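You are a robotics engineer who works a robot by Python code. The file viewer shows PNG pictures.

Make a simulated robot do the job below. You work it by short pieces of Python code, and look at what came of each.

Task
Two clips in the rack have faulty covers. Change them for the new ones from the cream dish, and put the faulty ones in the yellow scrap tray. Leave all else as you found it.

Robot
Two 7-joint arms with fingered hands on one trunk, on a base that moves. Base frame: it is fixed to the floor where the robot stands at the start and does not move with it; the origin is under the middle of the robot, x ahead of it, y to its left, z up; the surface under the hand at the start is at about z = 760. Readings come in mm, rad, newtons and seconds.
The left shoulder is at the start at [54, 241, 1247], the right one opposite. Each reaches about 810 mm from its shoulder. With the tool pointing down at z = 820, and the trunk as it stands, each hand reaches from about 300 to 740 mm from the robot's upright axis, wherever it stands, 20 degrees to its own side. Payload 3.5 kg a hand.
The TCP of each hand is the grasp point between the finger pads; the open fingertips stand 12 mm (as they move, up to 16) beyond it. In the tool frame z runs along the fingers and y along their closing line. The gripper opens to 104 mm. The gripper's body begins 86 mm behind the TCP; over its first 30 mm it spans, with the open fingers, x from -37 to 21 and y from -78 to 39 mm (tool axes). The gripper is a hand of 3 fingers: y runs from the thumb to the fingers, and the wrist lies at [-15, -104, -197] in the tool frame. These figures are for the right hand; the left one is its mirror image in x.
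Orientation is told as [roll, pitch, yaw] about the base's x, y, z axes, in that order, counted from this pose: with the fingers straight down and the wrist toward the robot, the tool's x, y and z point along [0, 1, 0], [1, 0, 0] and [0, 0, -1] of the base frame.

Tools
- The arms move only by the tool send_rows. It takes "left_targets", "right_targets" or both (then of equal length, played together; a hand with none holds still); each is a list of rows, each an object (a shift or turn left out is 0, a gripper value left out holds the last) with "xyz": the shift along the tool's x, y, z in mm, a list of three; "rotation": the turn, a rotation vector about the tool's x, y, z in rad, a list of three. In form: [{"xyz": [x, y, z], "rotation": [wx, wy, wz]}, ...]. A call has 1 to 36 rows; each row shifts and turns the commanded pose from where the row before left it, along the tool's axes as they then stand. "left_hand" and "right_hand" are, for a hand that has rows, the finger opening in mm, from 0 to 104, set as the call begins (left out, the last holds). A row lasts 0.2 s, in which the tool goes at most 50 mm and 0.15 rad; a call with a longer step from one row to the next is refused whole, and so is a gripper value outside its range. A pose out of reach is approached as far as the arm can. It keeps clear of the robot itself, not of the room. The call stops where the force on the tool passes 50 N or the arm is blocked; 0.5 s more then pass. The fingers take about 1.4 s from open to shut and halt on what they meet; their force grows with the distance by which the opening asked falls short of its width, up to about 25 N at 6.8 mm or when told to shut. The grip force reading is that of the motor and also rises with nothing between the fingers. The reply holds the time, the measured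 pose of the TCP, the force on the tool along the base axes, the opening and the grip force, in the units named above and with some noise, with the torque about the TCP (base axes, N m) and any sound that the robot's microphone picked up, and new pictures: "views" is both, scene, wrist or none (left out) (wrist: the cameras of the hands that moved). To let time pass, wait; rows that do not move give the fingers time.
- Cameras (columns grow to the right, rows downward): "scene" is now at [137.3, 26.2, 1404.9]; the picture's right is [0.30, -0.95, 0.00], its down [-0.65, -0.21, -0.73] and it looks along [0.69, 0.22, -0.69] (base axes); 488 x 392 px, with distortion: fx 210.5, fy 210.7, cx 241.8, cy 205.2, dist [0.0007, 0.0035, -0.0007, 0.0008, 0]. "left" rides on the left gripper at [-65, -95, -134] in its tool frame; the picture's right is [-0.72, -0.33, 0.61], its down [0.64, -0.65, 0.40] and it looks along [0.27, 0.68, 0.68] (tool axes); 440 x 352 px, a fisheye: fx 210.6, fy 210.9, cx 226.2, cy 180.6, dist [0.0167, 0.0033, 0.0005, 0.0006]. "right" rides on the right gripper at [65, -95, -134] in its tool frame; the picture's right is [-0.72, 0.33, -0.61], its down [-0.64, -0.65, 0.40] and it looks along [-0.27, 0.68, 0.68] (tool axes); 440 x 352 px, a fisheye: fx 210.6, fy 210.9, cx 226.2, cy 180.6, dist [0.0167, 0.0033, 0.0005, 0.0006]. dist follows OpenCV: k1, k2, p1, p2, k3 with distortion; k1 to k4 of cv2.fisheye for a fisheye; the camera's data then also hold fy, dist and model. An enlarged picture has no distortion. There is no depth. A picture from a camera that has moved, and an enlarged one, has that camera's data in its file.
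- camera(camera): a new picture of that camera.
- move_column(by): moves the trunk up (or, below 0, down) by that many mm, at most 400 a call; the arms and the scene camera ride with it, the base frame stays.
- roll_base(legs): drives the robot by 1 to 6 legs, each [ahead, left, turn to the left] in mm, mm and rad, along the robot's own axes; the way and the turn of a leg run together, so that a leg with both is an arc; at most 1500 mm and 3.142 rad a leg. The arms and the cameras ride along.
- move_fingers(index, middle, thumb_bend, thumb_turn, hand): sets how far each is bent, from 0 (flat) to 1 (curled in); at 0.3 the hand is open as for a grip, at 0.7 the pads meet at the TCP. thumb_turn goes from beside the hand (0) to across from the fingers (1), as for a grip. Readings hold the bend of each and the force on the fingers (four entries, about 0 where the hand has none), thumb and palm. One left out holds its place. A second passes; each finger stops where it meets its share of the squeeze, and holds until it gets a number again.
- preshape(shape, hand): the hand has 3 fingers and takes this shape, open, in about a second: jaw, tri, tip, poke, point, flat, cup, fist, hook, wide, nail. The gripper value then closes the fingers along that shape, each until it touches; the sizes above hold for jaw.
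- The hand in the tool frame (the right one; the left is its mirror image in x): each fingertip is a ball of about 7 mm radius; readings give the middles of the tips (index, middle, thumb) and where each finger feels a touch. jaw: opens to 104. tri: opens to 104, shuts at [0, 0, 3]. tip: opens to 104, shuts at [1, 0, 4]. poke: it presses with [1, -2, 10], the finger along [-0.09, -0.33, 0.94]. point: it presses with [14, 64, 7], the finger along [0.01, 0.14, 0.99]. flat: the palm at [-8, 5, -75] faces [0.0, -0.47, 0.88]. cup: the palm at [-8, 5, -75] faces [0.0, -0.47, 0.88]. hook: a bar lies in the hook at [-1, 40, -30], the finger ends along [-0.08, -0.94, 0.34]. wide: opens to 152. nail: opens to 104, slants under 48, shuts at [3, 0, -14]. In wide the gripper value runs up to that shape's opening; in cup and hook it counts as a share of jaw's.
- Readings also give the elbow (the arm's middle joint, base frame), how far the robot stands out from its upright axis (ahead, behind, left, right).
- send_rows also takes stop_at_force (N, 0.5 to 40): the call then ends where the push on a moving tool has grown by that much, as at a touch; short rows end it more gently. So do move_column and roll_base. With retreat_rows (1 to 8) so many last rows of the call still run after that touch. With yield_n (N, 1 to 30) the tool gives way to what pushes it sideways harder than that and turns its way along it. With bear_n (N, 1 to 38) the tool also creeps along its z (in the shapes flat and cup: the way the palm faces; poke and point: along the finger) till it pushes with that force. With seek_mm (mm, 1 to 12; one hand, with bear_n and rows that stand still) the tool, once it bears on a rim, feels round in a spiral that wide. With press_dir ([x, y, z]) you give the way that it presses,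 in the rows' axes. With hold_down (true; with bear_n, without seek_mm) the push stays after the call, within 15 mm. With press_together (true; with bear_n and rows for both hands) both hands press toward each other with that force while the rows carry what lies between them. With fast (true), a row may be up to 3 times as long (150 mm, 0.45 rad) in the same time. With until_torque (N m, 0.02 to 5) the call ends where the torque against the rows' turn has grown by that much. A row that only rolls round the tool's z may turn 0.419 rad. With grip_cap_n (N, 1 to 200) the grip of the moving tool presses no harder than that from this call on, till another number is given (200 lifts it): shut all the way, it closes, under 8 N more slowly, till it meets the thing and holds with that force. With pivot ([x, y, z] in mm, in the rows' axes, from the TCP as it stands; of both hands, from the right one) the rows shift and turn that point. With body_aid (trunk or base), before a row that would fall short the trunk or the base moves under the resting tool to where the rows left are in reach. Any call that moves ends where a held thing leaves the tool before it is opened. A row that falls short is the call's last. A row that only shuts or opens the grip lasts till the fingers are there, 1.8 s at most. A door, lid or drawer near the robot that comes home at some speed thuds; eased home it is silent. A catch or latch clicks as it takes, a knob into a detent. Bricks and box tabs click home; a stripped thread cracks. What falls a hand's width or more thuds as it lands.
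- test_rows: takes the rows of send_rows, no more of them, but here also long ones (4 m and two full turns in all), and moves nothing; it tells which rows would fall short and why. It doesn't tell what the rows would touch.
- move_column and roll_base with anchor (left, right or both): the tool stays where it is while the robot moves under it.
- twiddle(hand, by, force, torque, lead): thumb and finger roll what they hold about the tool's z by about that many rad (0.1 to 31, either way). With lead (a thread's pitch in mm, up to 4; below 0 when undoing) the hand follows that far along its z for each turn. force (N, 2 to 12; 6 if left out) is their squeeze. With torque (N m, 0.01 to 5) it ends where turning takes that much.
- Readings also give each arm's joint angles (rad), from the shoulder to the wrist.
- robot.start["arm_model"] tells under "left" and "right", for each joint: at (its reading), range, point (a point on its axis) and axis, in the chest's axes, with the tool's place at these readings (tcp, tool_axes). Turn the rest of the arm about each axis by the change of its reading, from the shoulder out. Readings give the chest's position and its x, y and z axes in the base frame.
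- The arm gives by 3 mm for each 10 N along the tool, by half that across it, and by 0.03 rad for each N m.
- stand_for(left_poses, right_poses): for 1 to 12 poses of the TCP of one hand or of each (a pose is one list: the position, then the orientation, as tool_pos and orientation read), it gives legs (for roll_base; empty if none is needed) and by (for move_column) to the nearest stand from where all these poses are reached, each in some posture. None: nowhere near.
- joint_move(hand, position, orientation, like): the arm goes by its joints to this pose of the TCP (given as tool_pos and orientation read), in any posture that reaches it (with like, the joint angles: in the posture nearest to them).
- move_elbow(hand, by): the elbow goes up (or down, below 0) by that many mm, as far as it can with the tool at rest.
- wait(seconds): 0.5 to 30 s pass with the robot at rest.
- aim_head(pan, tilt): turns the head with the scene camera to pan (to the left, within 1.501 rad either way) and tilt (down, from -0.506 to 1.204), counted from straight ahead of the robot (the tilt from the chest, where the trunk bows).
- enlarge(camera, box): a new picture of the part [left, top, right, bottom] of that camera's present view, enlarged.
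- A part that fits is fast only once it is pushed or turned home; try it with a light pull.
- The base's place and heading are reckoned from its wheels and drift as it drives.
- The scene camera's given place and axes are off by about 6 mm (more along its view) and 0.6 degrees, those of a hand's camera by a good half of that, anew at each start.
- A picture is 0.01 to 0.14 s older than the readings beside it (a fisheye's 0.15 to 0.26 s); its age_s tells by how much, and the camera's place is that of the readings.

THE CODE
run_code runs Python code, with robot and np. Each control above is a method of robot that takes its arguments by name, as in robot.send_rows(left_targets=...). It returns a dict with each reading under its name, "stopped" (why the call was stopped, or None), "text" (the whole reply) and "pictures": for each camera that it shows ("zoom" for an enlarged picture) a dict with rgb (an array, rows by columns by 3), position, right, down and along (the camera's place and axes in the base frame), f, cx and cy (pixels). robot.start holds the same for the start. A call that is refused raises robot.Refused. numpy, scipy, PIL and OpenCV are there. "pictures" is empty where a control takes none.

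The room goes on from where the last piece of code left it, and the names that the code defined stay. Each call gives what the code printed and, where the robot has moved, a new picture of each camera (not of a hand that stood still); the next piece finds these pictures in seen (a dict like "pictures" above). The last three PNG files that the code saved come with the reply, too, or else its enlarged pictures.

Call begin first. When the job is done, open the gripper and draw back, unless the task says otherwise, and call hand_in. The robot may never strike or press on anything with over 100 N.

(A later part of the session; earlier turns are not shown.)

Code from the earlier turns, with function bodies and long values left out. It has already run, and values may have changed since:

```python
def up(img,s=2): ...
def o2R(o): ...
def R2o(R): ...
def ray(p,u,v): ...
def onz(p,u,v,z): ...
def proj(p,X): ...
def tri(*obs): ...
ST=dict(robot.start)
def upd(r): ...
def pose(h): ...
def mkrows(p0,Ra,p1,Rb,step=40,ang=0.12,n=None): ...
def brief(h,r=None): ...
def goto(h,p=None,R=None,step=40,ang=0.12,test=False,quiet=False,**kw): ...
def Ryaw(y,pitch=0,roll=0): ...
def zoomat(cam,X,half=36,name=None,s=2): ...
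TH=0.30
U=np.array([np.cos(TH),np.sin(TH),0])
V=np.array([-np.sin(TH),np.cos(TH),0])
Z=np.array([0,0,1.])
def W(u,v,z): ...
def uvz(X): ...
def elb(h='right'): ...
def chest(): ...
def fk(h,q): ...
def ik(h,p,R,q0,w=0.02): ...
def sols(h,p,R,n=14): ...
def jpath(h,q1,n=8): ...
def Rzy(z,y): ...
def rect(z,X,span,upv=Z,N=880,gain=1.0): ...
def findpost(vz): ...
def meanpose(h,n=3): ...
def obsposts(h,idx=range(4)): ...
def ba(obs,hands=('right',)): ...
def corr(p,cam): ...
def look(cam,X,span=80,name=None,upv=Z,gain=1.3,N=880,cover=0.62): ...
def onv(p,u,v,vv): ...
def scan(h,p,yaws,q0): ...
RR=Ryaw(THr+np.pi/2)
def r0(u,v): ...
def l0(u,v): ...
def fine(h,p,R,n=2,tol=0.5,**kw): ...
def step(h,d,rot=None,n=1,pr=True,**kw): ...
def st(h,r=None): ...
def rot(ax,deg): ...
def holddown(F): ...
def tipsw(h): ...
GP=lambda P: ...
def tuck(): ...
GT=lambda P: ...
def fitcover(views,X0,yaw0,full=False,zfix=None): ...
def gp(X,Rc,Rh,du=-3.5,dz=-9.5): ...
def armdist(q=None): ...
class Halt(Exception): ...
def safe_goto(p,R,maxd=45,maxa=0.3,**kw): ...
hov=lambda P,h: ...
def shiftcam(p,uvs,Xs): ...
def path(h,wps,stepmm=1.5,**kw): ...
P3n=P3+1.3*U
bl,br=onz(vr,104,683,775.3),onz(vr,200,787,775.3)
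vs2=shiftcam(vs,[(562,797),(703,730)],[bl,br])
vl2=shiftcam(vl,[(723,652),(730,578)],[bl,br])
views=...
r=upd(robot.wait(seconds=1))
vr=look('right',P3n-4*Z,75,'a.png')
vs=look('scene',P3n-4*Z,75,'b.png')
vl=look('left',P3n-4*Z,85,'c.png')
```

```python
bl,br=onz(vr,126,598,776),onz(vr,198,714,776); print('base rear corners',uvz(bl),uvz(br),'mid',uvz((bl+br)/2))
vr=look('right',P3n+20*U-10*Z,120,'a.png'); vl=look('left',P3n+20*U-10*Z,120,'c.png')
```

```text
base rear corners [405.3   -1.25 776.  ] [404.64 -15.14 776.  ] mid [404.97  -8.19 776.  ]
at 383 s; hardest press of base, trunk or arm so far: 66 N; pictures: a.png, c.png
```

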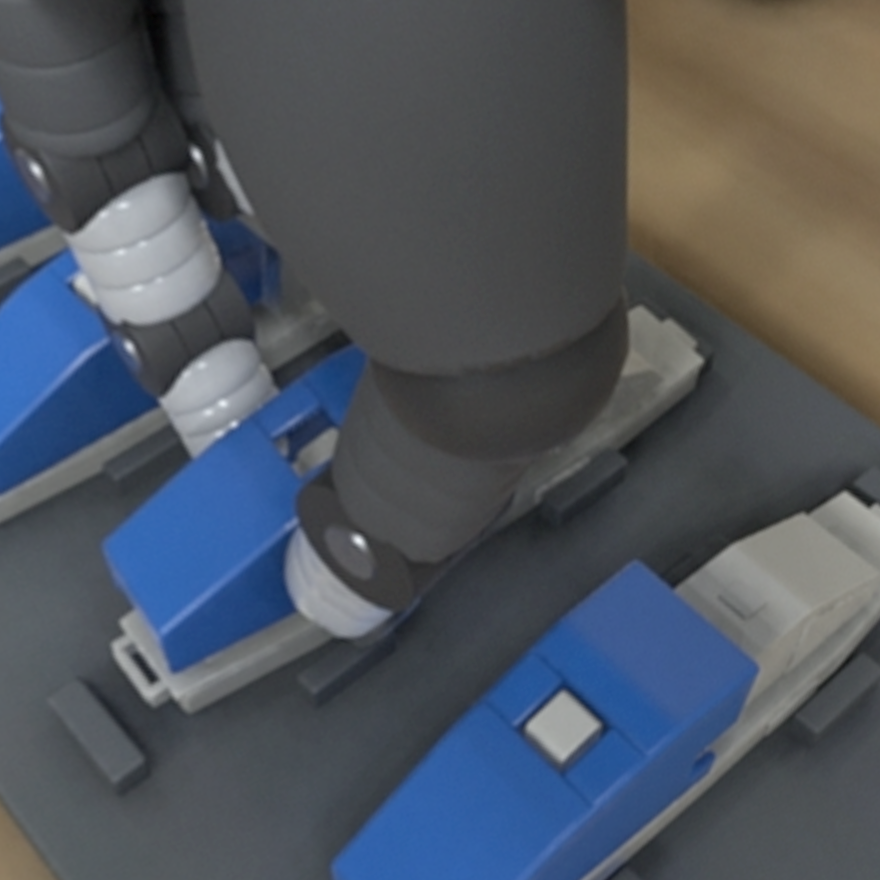

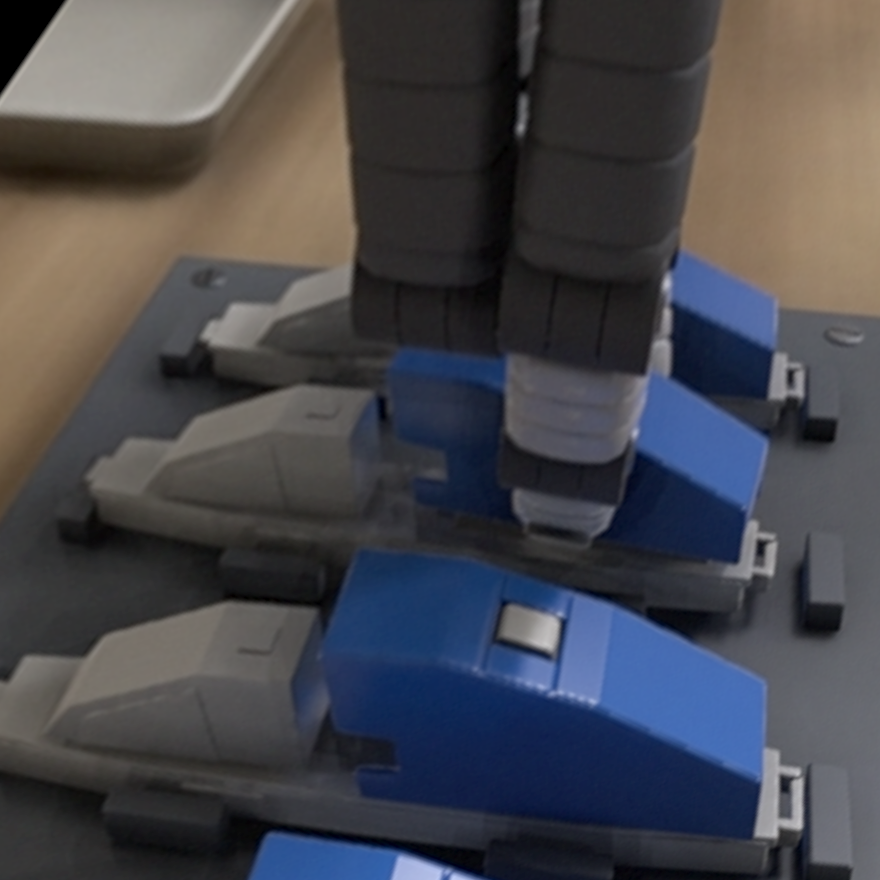

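```python
step('right',-3.0*U-1.3*V,n=4,stop_at_force=3)
vl=look('left',P3n+20*U-10*Z,120,'a.png')
r=step('right',-3.5*Z,n=6,stop_at_force=2); print(ST['right_fingertips'])
vr=look('right',P3n+10*U-10*Z,110,'b.png'); vl=look('left',P3n+20*U-10*Z,120,'c.png')
```

```text
right uvz [430.33 -11.8  796.5 ] rpy [0.026, 0.017, 1.574] Fuvz [ 1.2   0.15 -0.5 ] T [ 0.05  0.02 -0.01] w 14.4 g 18.3 ff [16.5, 0.0, 0.0, 0.0, 16.0, 0.0] stop None
    right_touch [[2.9, 9.7, 3.8], None, [3.7, -8.0, 3.0]]
right uvz [430.97 -11.79 792.1 ] rpy [0.026, 0.017, 1.574] Fuvz [-1.46  0.35  0.3 ] T [0.   0.01 0.  ] w 14.3 g 18.0 ff [16.8, 0.1, 0.0, 0.0, 16.5, 0.0] stop None
    right_touch [[1.7, 10.5, 4.5], None, [3.1, -7.7, 2.6]]
[[2.2, 14.0, 3.9], [-9.2, -1.6, -57.3], [4.5, -13.5, 2.6]]
at 386 s; hardest press of base, trunk or arm so far: 66 N; pictures: scene, right, a.png, b.png, c.png
```

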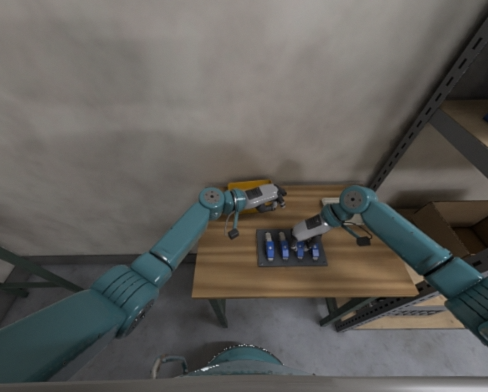

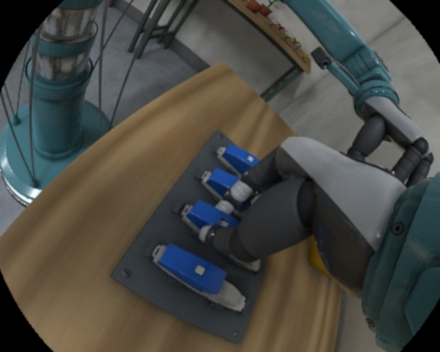

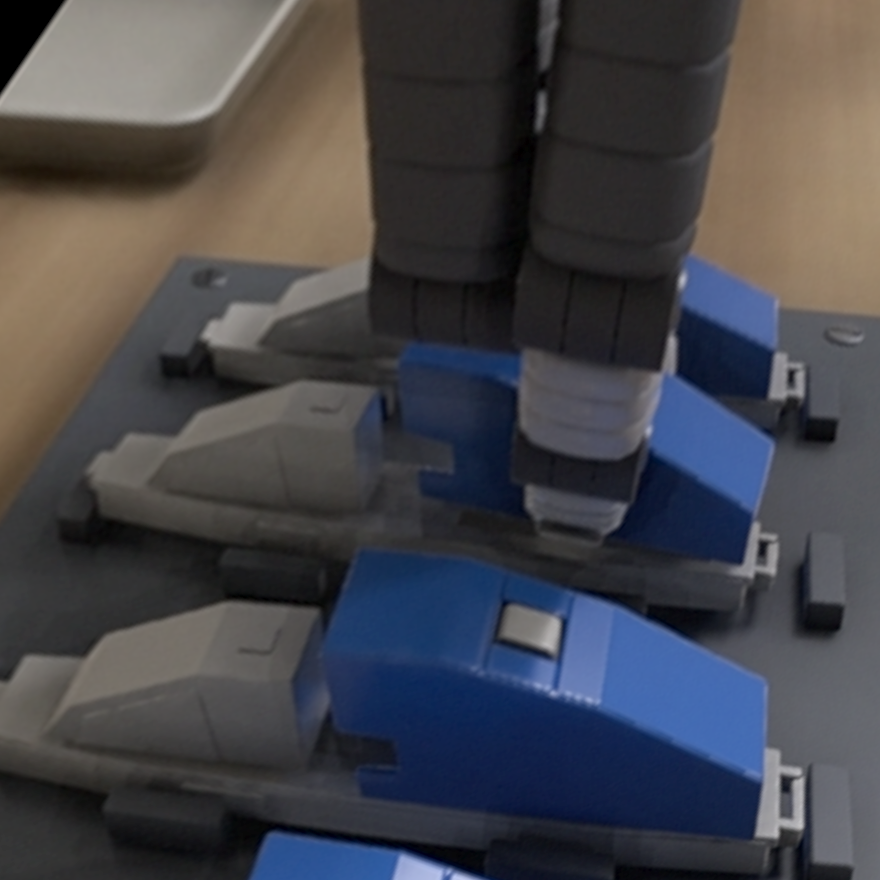

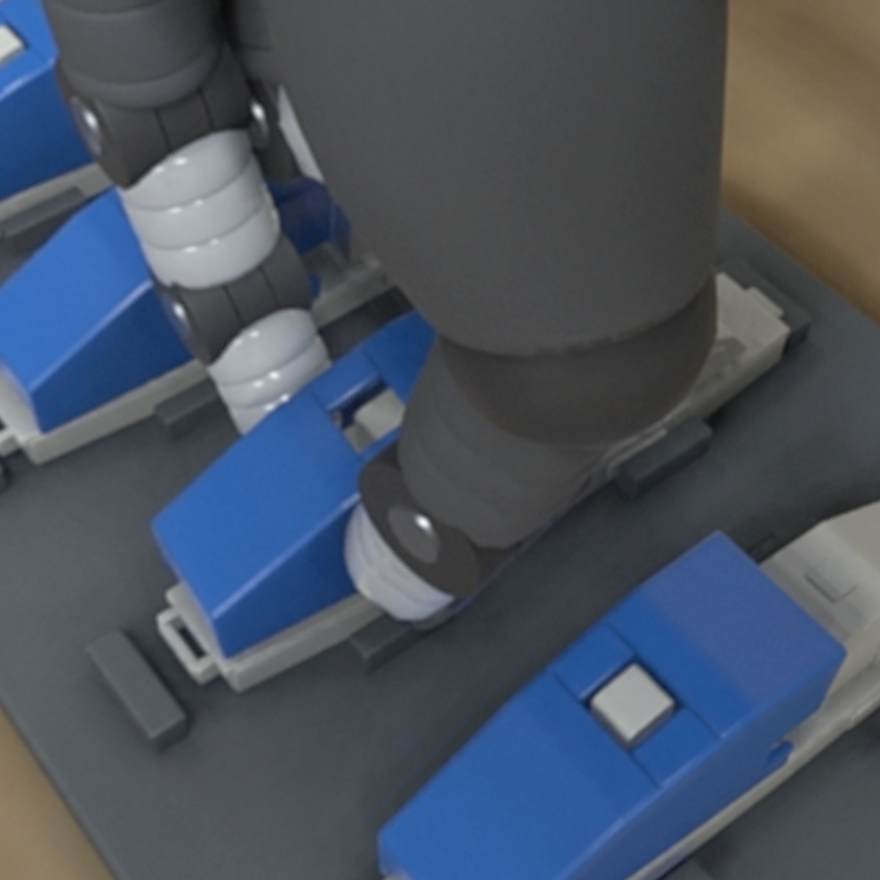

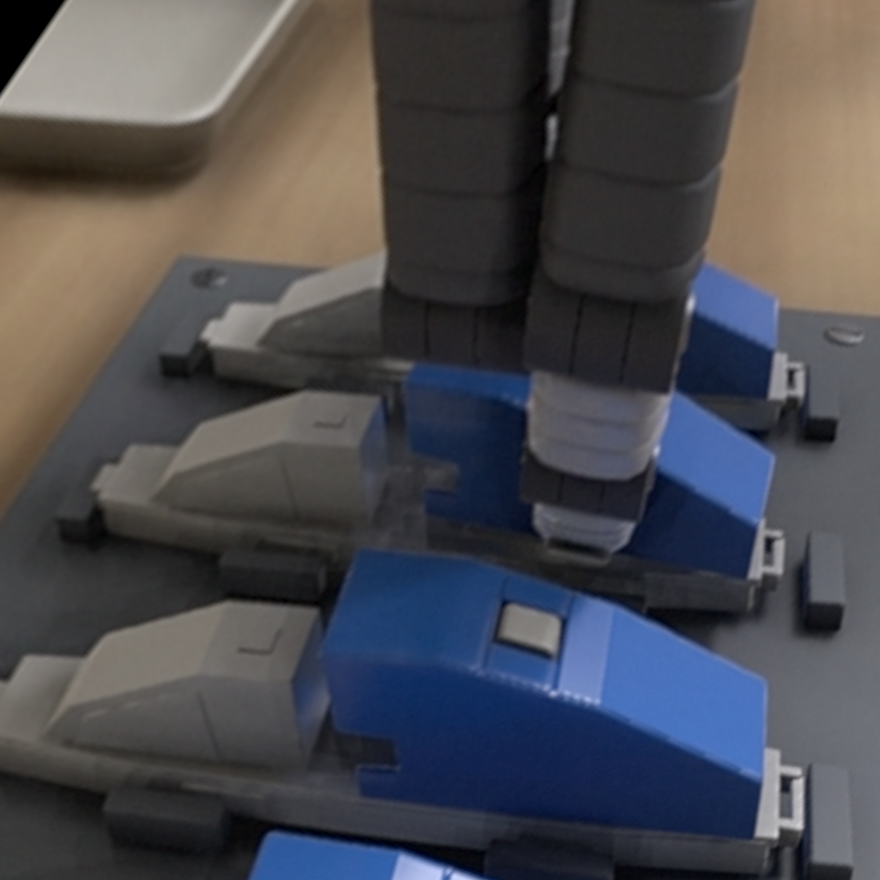

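```python
step('right',-1.8*U-0.5*Z,n=3,stop_at_force=3)
r=step('right',[0,0,0],n=7,right_hand=26); print(ST['right_fingertips'])
step('right',30*Z,n=6,stop_at_force=3)
vr=look('right',P3n-4*Z,75,'a.png'); vs=look('scene',P3n-4*Z,75,'b.png'); vl=look('left',P3n+20*U-10*Z,120,'c.png')
```

```text
right uvz [428.97 -11.48 791.5 ] rpy [0.026, 0.017, 1.574] Fuvz [-0.51  0.05 -0.2 ] T [0.03 0.01 0.02] w 14.5 g 17.9 ff [17.0, 0.0, 0.0, 0.1, 16.5, 0.1] stop None
    right_touch [[0.8, 10.1, 2.7], None, [1.3, -7.8, 2.7]]
right uvz [428.97 -11.48 791.4 ] rpy [0.026, 0.017, 1.574] Fuvz [ 0.45 -0.56 -0.7 ] T [ 0.01 -0.03 -0.01] w 27.6 g 0.0 ff [0.1, 0.1, 0.0, 0.0, 0.1, 0.0] stop None
[[0.0, 20.8, 4.0], [-8.3, -3.8, -48.5], [-0.3, -21.1, 2.7]]
right uvz [427.65 -13.69 821.6 ] rpy [0.026, 0.017, 1.574] Fuvz [ 0.53  0.36 -0.2 ] T [-0.01  0.03  0.  ] w 27.6 g 0.0 ff [0.0, 0.0, 0.1, 0.0, 0.0, 0.0] stop None
at 391 s; hardest press of base, trunk or arm so far: 66 N; pictures: scene, right, a.png, b.png, c.png
```

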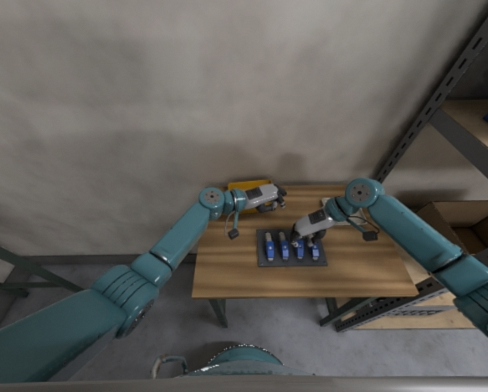

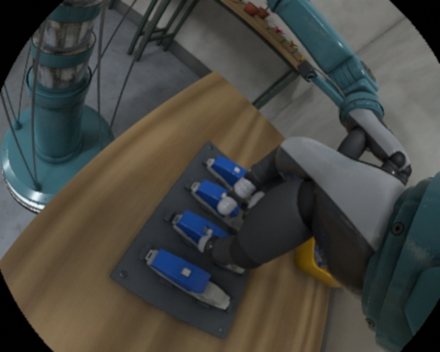

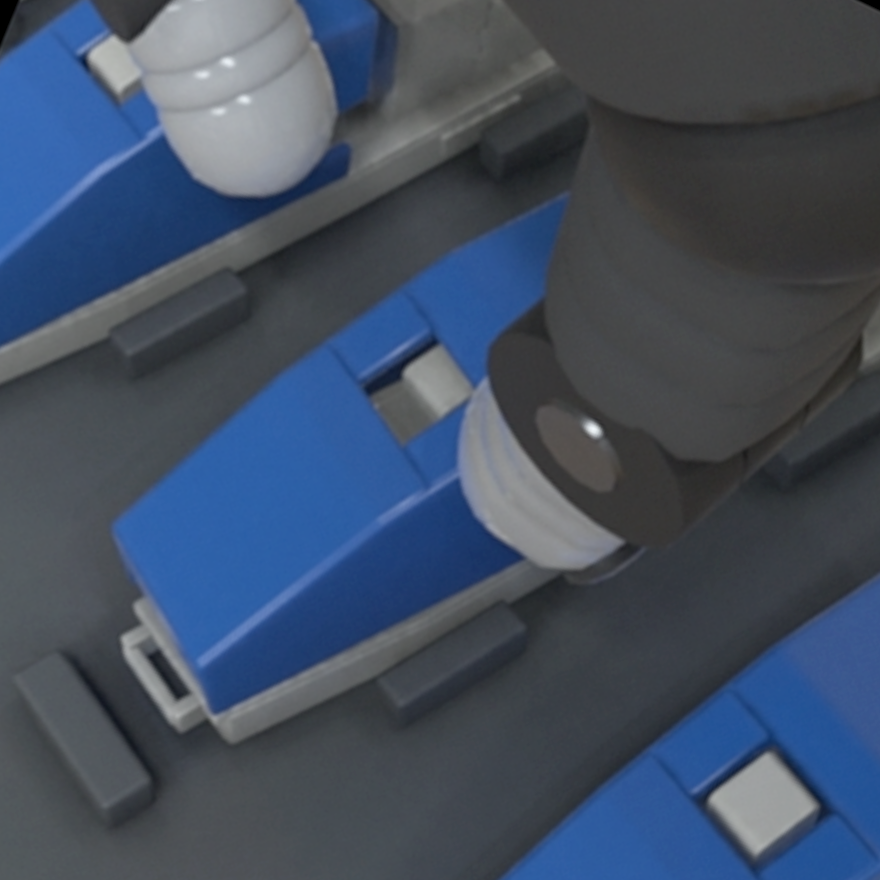

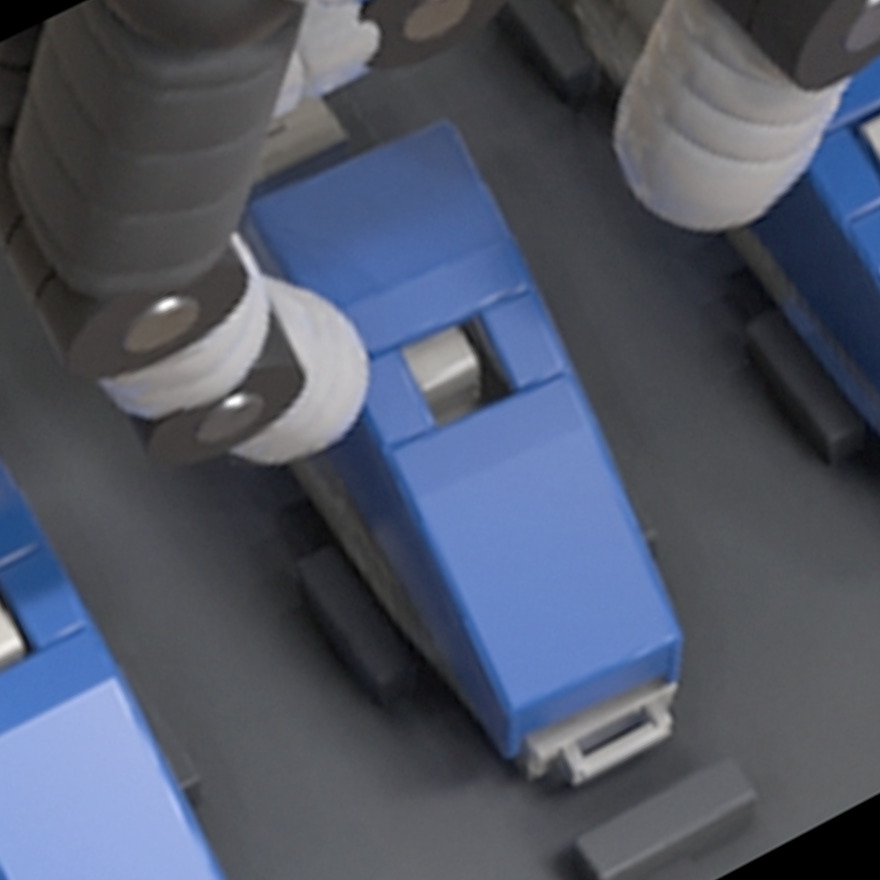

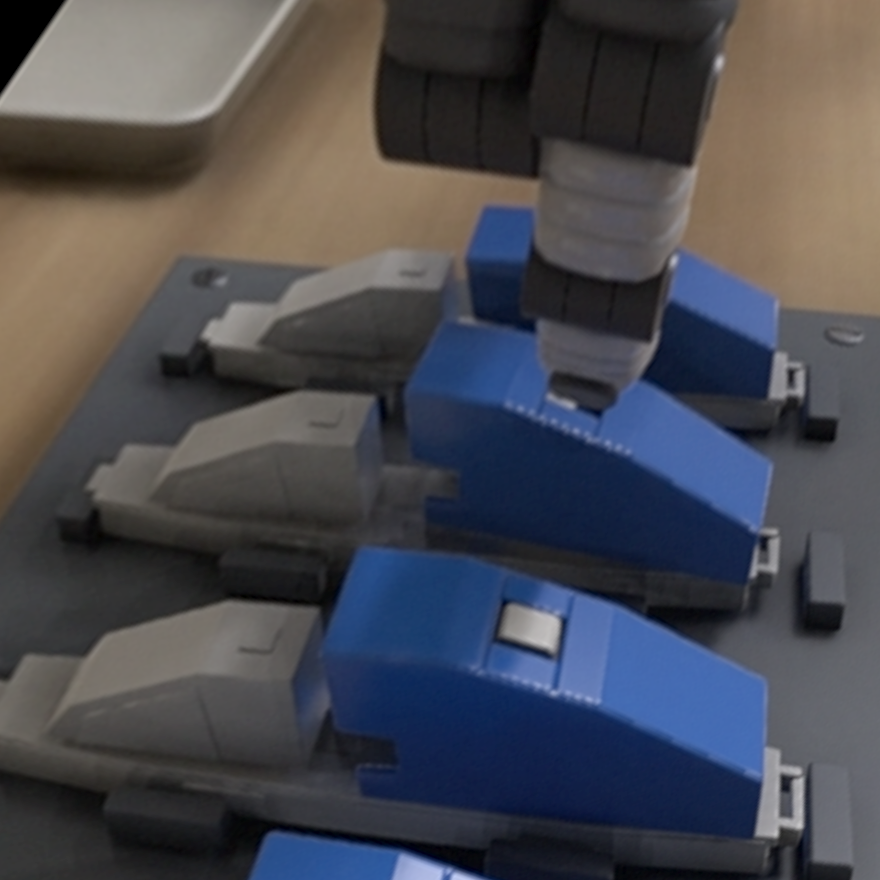

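```python
safe_goto(W(500,-110,850),rot(U,15)@RR)
m2=look('right',P3n+18*U-12*Z,115,'b.png')
m3=look('right',P3n+58*U-18*Z,45,'c.png')
vs=look('scene',P3n+18*U-12*Z,125,'a.png',upv=U)
```

```text
right uvz [ 499.19 -109.3   851.6 ] rpy [-0.001, -0.251, 1.567] Fuvz [0.31 0.32 0.4 ] T [-0.03 -0.01 -0.01] w 27.6 g 0.1 ff [0.1, 0.1, 0.0, 0.0, 0.0, 0.2] stop None
   min dist to post 149 q [0.766, 0.335, 0.098, 0.911, 1.087, -1.822, -1.714]
at 395 s; hardest press of base, trunk or arm so far: 66 N; pictures: scene, right, b.png, c.png, a.png
```

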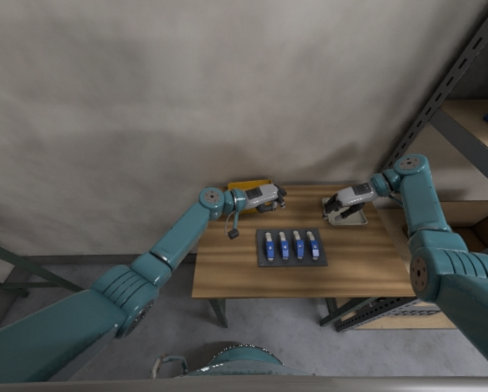

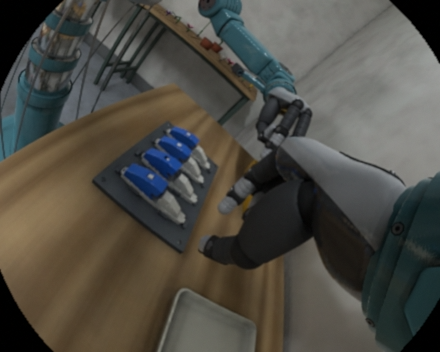

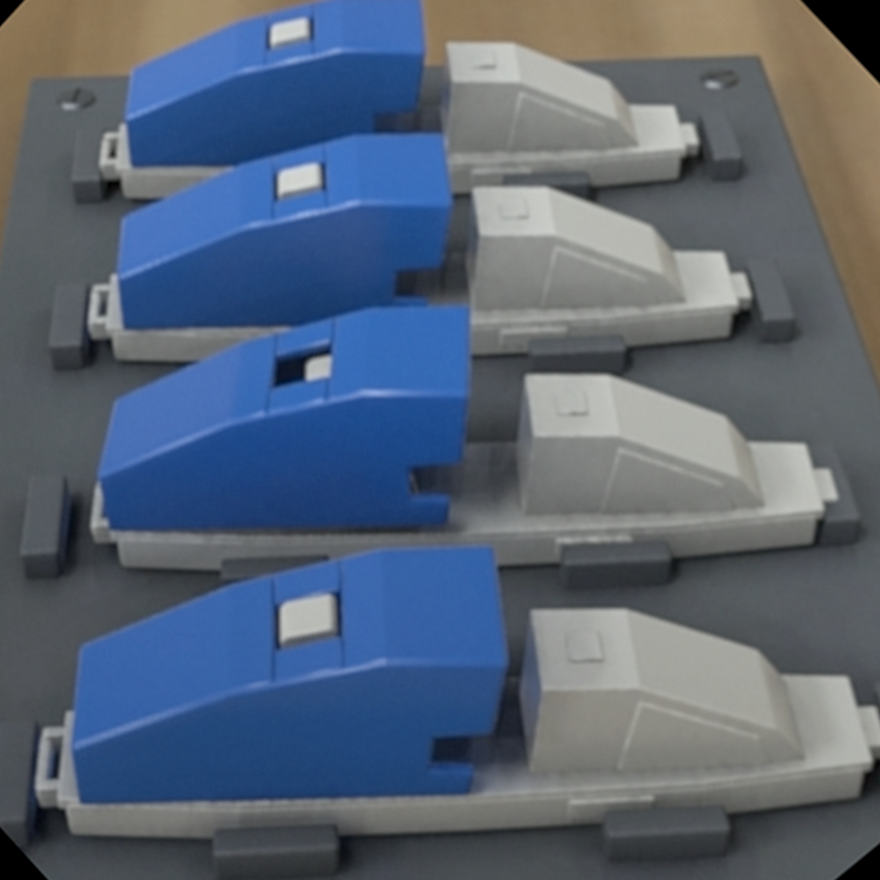

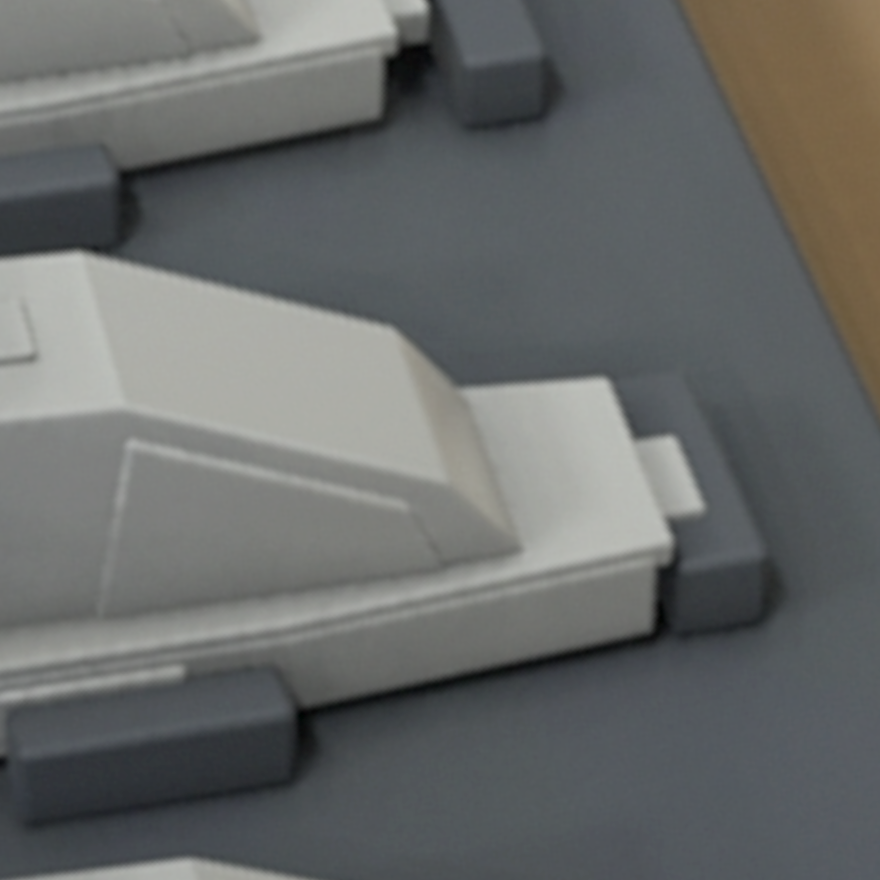

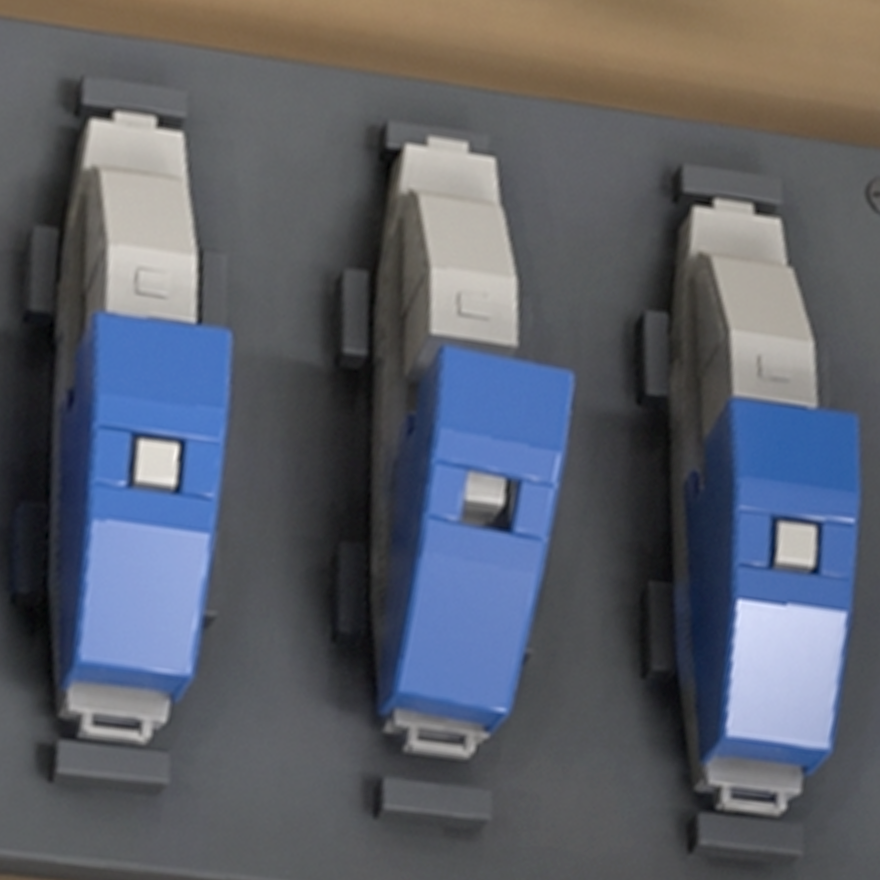

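```python
safe_goto(W(490,-80,835),Ryaw(TH+0.15))
m1=look('right',P3n+15*U-12*Z,110,'a.png',upv=V)
m1b=look('right',P3n-3*U-5*Z,62,'b.png',upv=V)
```

```text
right uvz [490.18 -81.92 834.2 ] rpy [0.002, -0.001, 0.153] Fuvz [ 0.25  0.13 -0.2 ] T [0.03 0.01 0.02] w 27.6 g 0.0 ff [0.1, 0.0, 0.0, 0.0, 0.0, 0.0] stop None
   min dist to post 178 q [0.248, 0.23, -0.07, 1.845, 0.276, -1.319, -0.026]
at 400 s; hardest press of base, trunk or arm so far: 66 N; pictures: scene, right, a.png, b.png
```

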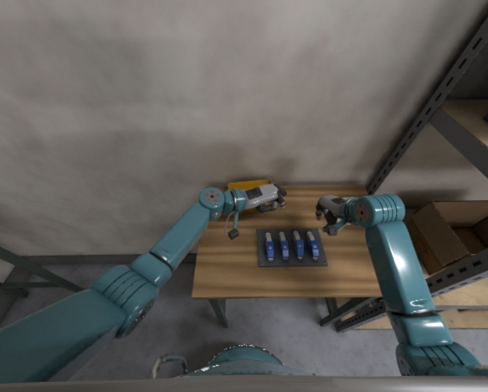

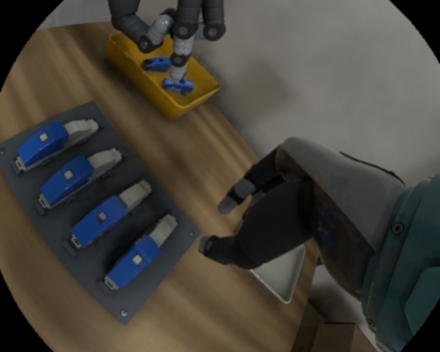

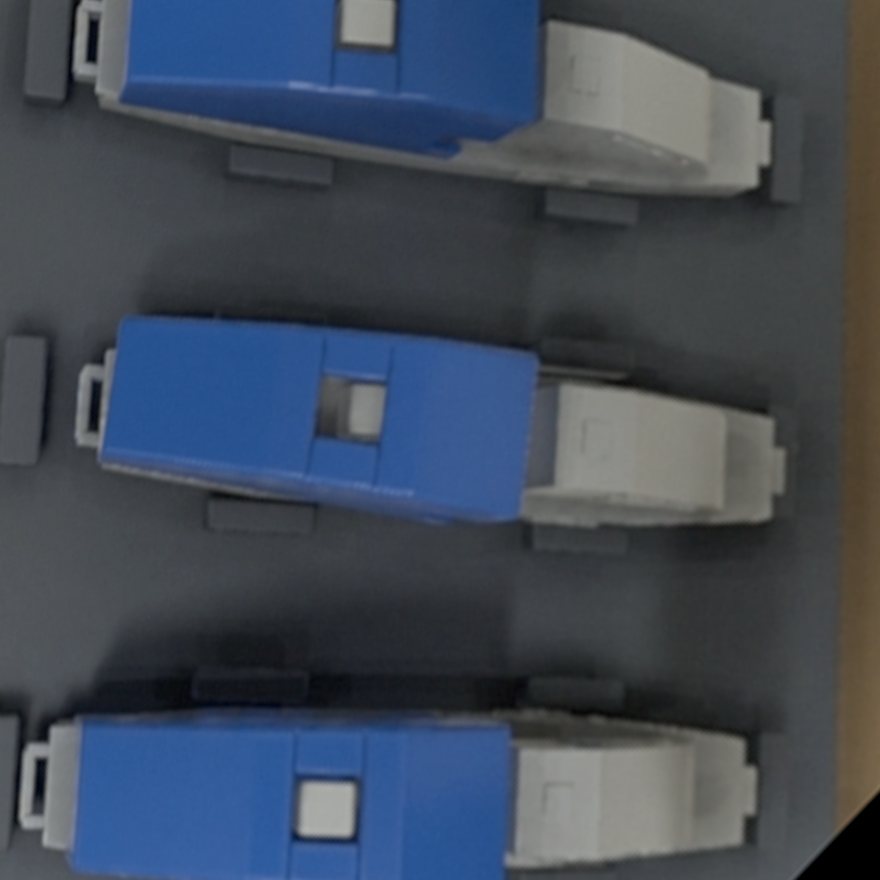

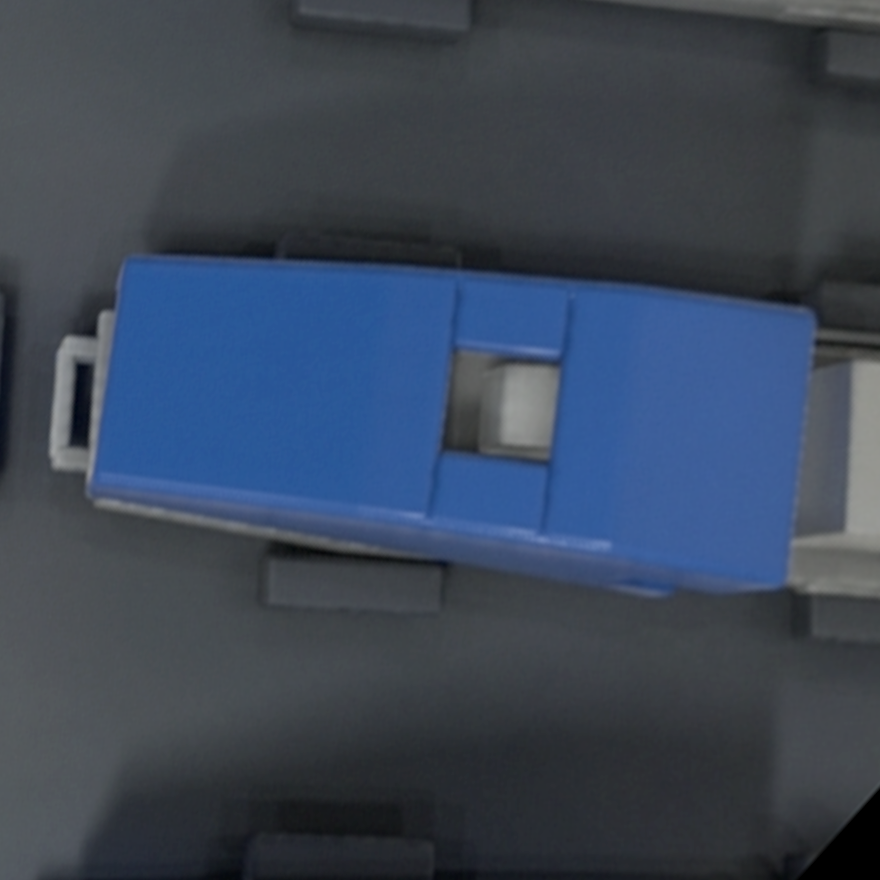

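```python
Xc,Rc,yc=fitcover([(m1b,dict(RL=(124,255),RR=(90,488),FL=(818,308),FR=(787,572),H=(503,405),bRL=(459,274),bFL=(575,287),bRR=(430,517),bFR=(543,535))),
                   (m2,dict(RL=(113,401),RR=(100,476),FL=(470,306),FR=(469,395),H=(303,371),RRb=(110,530),FRb=(447,525)))],P3n,TH,full=True)
print('post rear edge',uvz(onz(m1b,503,403,795)),'nub',uvz(onz(m1,597,437,788.9)),'rear loop',uvz(onz(m1,78,405,776)),'front tab',uvz(onz(m1,785,471,776)))
print('clip2: post',uvz(onz(m1,367,20,795)),'nub',uvz(onz(m1,584,74,788.9)),'front tab',uvz(onz(m1,770,143,776)),' clip4 post',uvz(onz(m1,327,809,795)),'nub',uvz(onz(m1,558,802,788.9)))
RhC=Ryaw(yc+np.pi/2)
tg=gp(Xc,Rc,RhC,du=3.5,dz=-5.5)
safe_goto(tg+45*Z-10*V,RhC)
goto('right',tg+20*Z,RhC,step=10,right_hand=25); print(tipsw('right'),uvz(tg))
vr=look('right',P3n-4*Z,75,'a.png'); vs=look('scene',P3n-4*Z,75,'b.png')
```

```text
cover at [432.31  -9.35 794.66] yaw rel deg -6.6 ('roll,pitch deg', array([-1.24, -4.25])) rms 0.45
post rear edge [432.18  -9.58 795.  ] nub [465.73 -11.35 788.9 ] rear loop [403.24  -8.2  776.  ] front tab [500.12 -13.9  776.  ]
clip2: post [433.85  36.61 795.  ] nub [464.39  35.2  788.9 ] front tab [498.78  32.81 776.  ]  clip4 post [429.61 -54.81 795.  ] nub [460.11 -56.07 788.9 ]
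right uvz [437.01 -19.31 836.8 ] rpy [-0.006, 0.001, 1.455] Fuvz [-0.43  0.65  0.1 ] T [-0.05 -0.   -0.03] w 27.6 g 0.0 ff [0.0, 0.0, 0.0, 0.0, 0.0, 0.1] stop None
   min dist to post 217 q [0.463, 0.461, -0.333, 1.63, 1.126, -1.517, -1.075]
right pos [419.9, 119.8, 815.5] ori [0.004, 0.002, 1.753] F [0.0, 0.2, -0.8] T [-0.02, -0.02, -0.02] w 23.3 g 0.0 ff [0.0, 0.0, 0.0, 0.1, 0.1, 0.0] | stop: None
[array([438.5 ,   8.75, 810.06]), array([445.29, -13.1 , 861.67]), array([434.26, -29.72, 811.84])] [436.03  -9.4  793.13]
at 406 s; hardest press of base, trunk or arm so far: 66 N; pictures: scene, right, a.png, b.png
```

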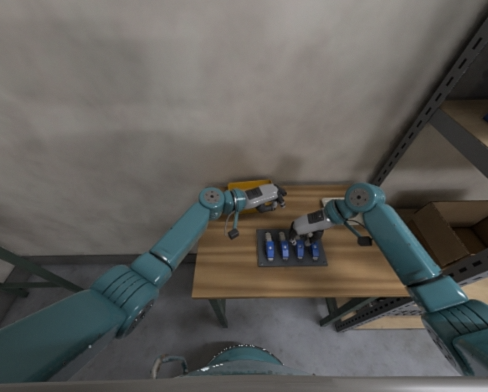

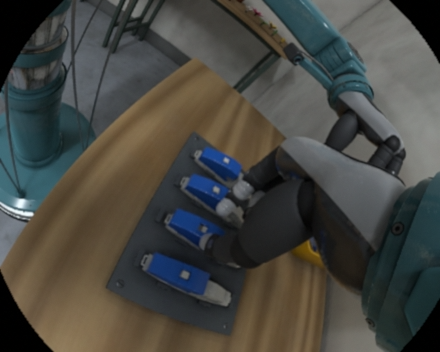

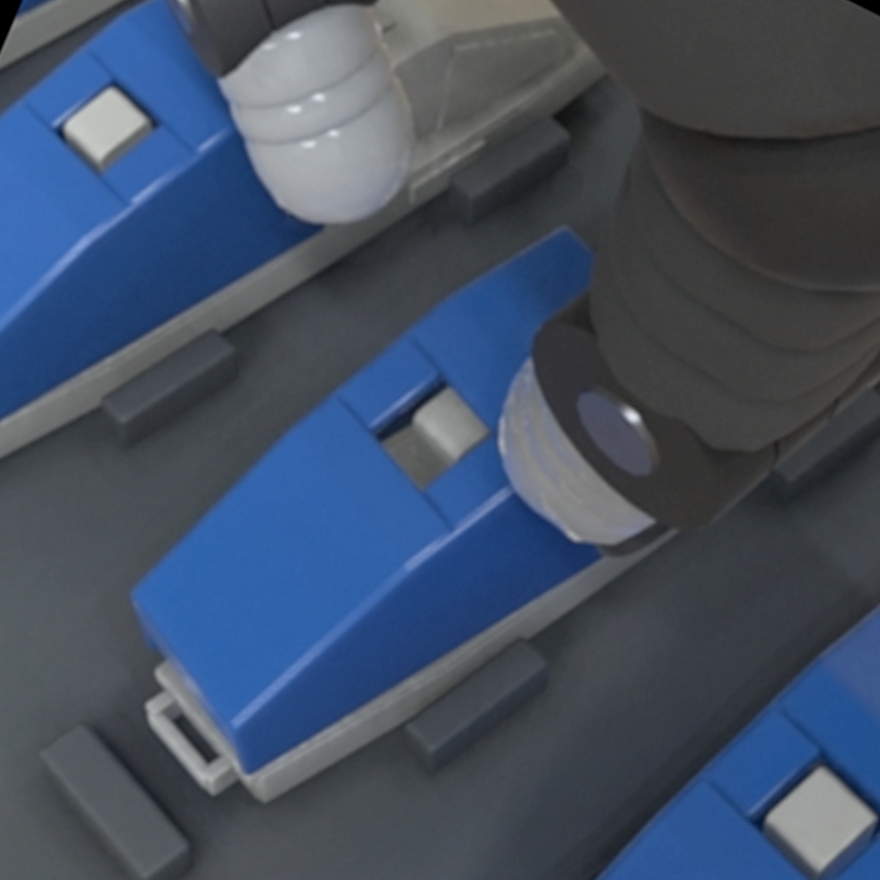

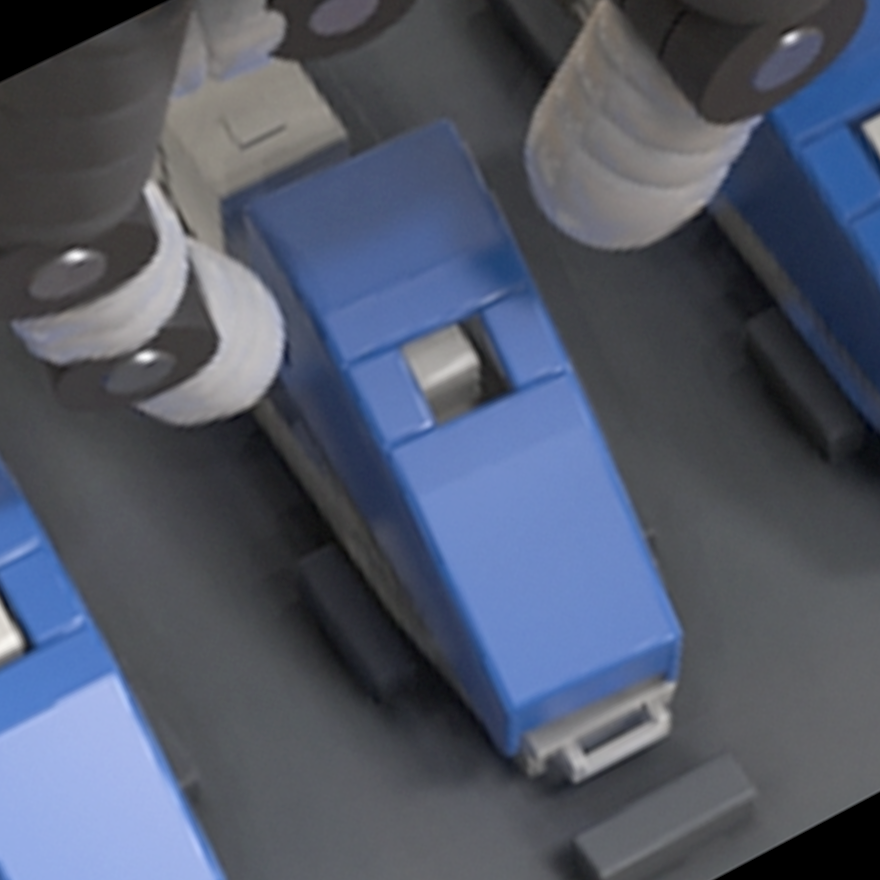

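```python
Xc,Rc,yc=fitcover([(vr,dict(RL=(132,597),RR=(234,729),RRb=(246,775),FL=(567,225),H=(433,433),bRL=(336,395),bFL=(410,333),bRR=(452,531)))],Xc,yc,full=True,zfix=797)
tg=gp(Xc,Rc,RhC,du=3.5,dz=-5.5)
p,_=pose('right'); step('right',(tg+9*Z-p)*[0.8,0.8,1],n=4,stop_at_force=2.5)
p,_=pose('right'); step('right',(tg-p)*[0.4,0.4,1],n=4,stop_at_force=2.5); print(tipsw('right'),uvz(tg))
r=step('right',[0,0,0],n=12,right_hand=0,grip_cap_n=8); print(ST['right_fingertips'])
step('right',4*Z,n=4)
vr=look('right',P3n-2*Z,75,'a.png'); vs=look('scene',P3n-2*Z,75,'b.png'); vl=look('left',P3n-2*Z,85,'c.png')
```

```text
cover at [429.58 -13.24 796.94] yaw rel deg -7.0 ('roll,pitch deg', array([-4.33, -4.53])) rms 0.39
right uvz [433.97 -13.24 803.6 ] rpy [0.004, 0.002, 1.453] Fuvz [-0.21 -0.67 -0.2 ] T [-0.01  0.   -0.04] w 24.0 g 0.1 ff [0.1, 0.0, 0.0, 0.0, 0.0, 0.0] stop None
right uvz [432.13 -13.09 795.1 ] rpy [0.004, 0.002, 1.453] Fuvz [-0.04  0.22  0.9 ] T [0.01 0.01 0.  ] w 24.0 g 0.0 ff [0.0, 0.0, 0.0, 0.0, 0.0, 0.0] stop None
[array([434.76,   6.73, 790.66]), array([440.87, -16.55, 841.27]), array([430.15, -34.01, 791.54])] [433.29 -13.61 795.45]
right uvz [432.32 -12.83 795.4 ] rpy [0.004, 0.002, 1.453] Fuvz [-0.12  0.98  0.9 ] T [0.04 0.01 0.03] w 12.2 g 7.8 ff [8.3, 0.1, 0.0, 0.1, 7.1, 0.1] stop None
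    right_touch [[0.3, 7.7, 4.2], None, [0.4, -12.3, 2.7]]
[[-0.5, 12.0, 4.2], [-9.0, -3.0, -58.7], [-0.8, -15.8, 2.8]]
right uvz [432.96 -11.77 798.3 ] rpy [0.004, 0.002, 1.453] Fuvz [ 0.42 -0.34 -0.8 ] T [-0.    0.03  0.03] w 12.2 g 8.1 ff [7.5, 0.1, 0.0, 0.1, 7.5, 0.0] stop None
    right_touch [[-0.1, 8.7, 4.7], None, [-1.0, -10.4, 2.9]]
at 413 s; hardest press of base, trunk or arm so far: 66 N; pictures: scene, right, a.png, b.png, c.png
```

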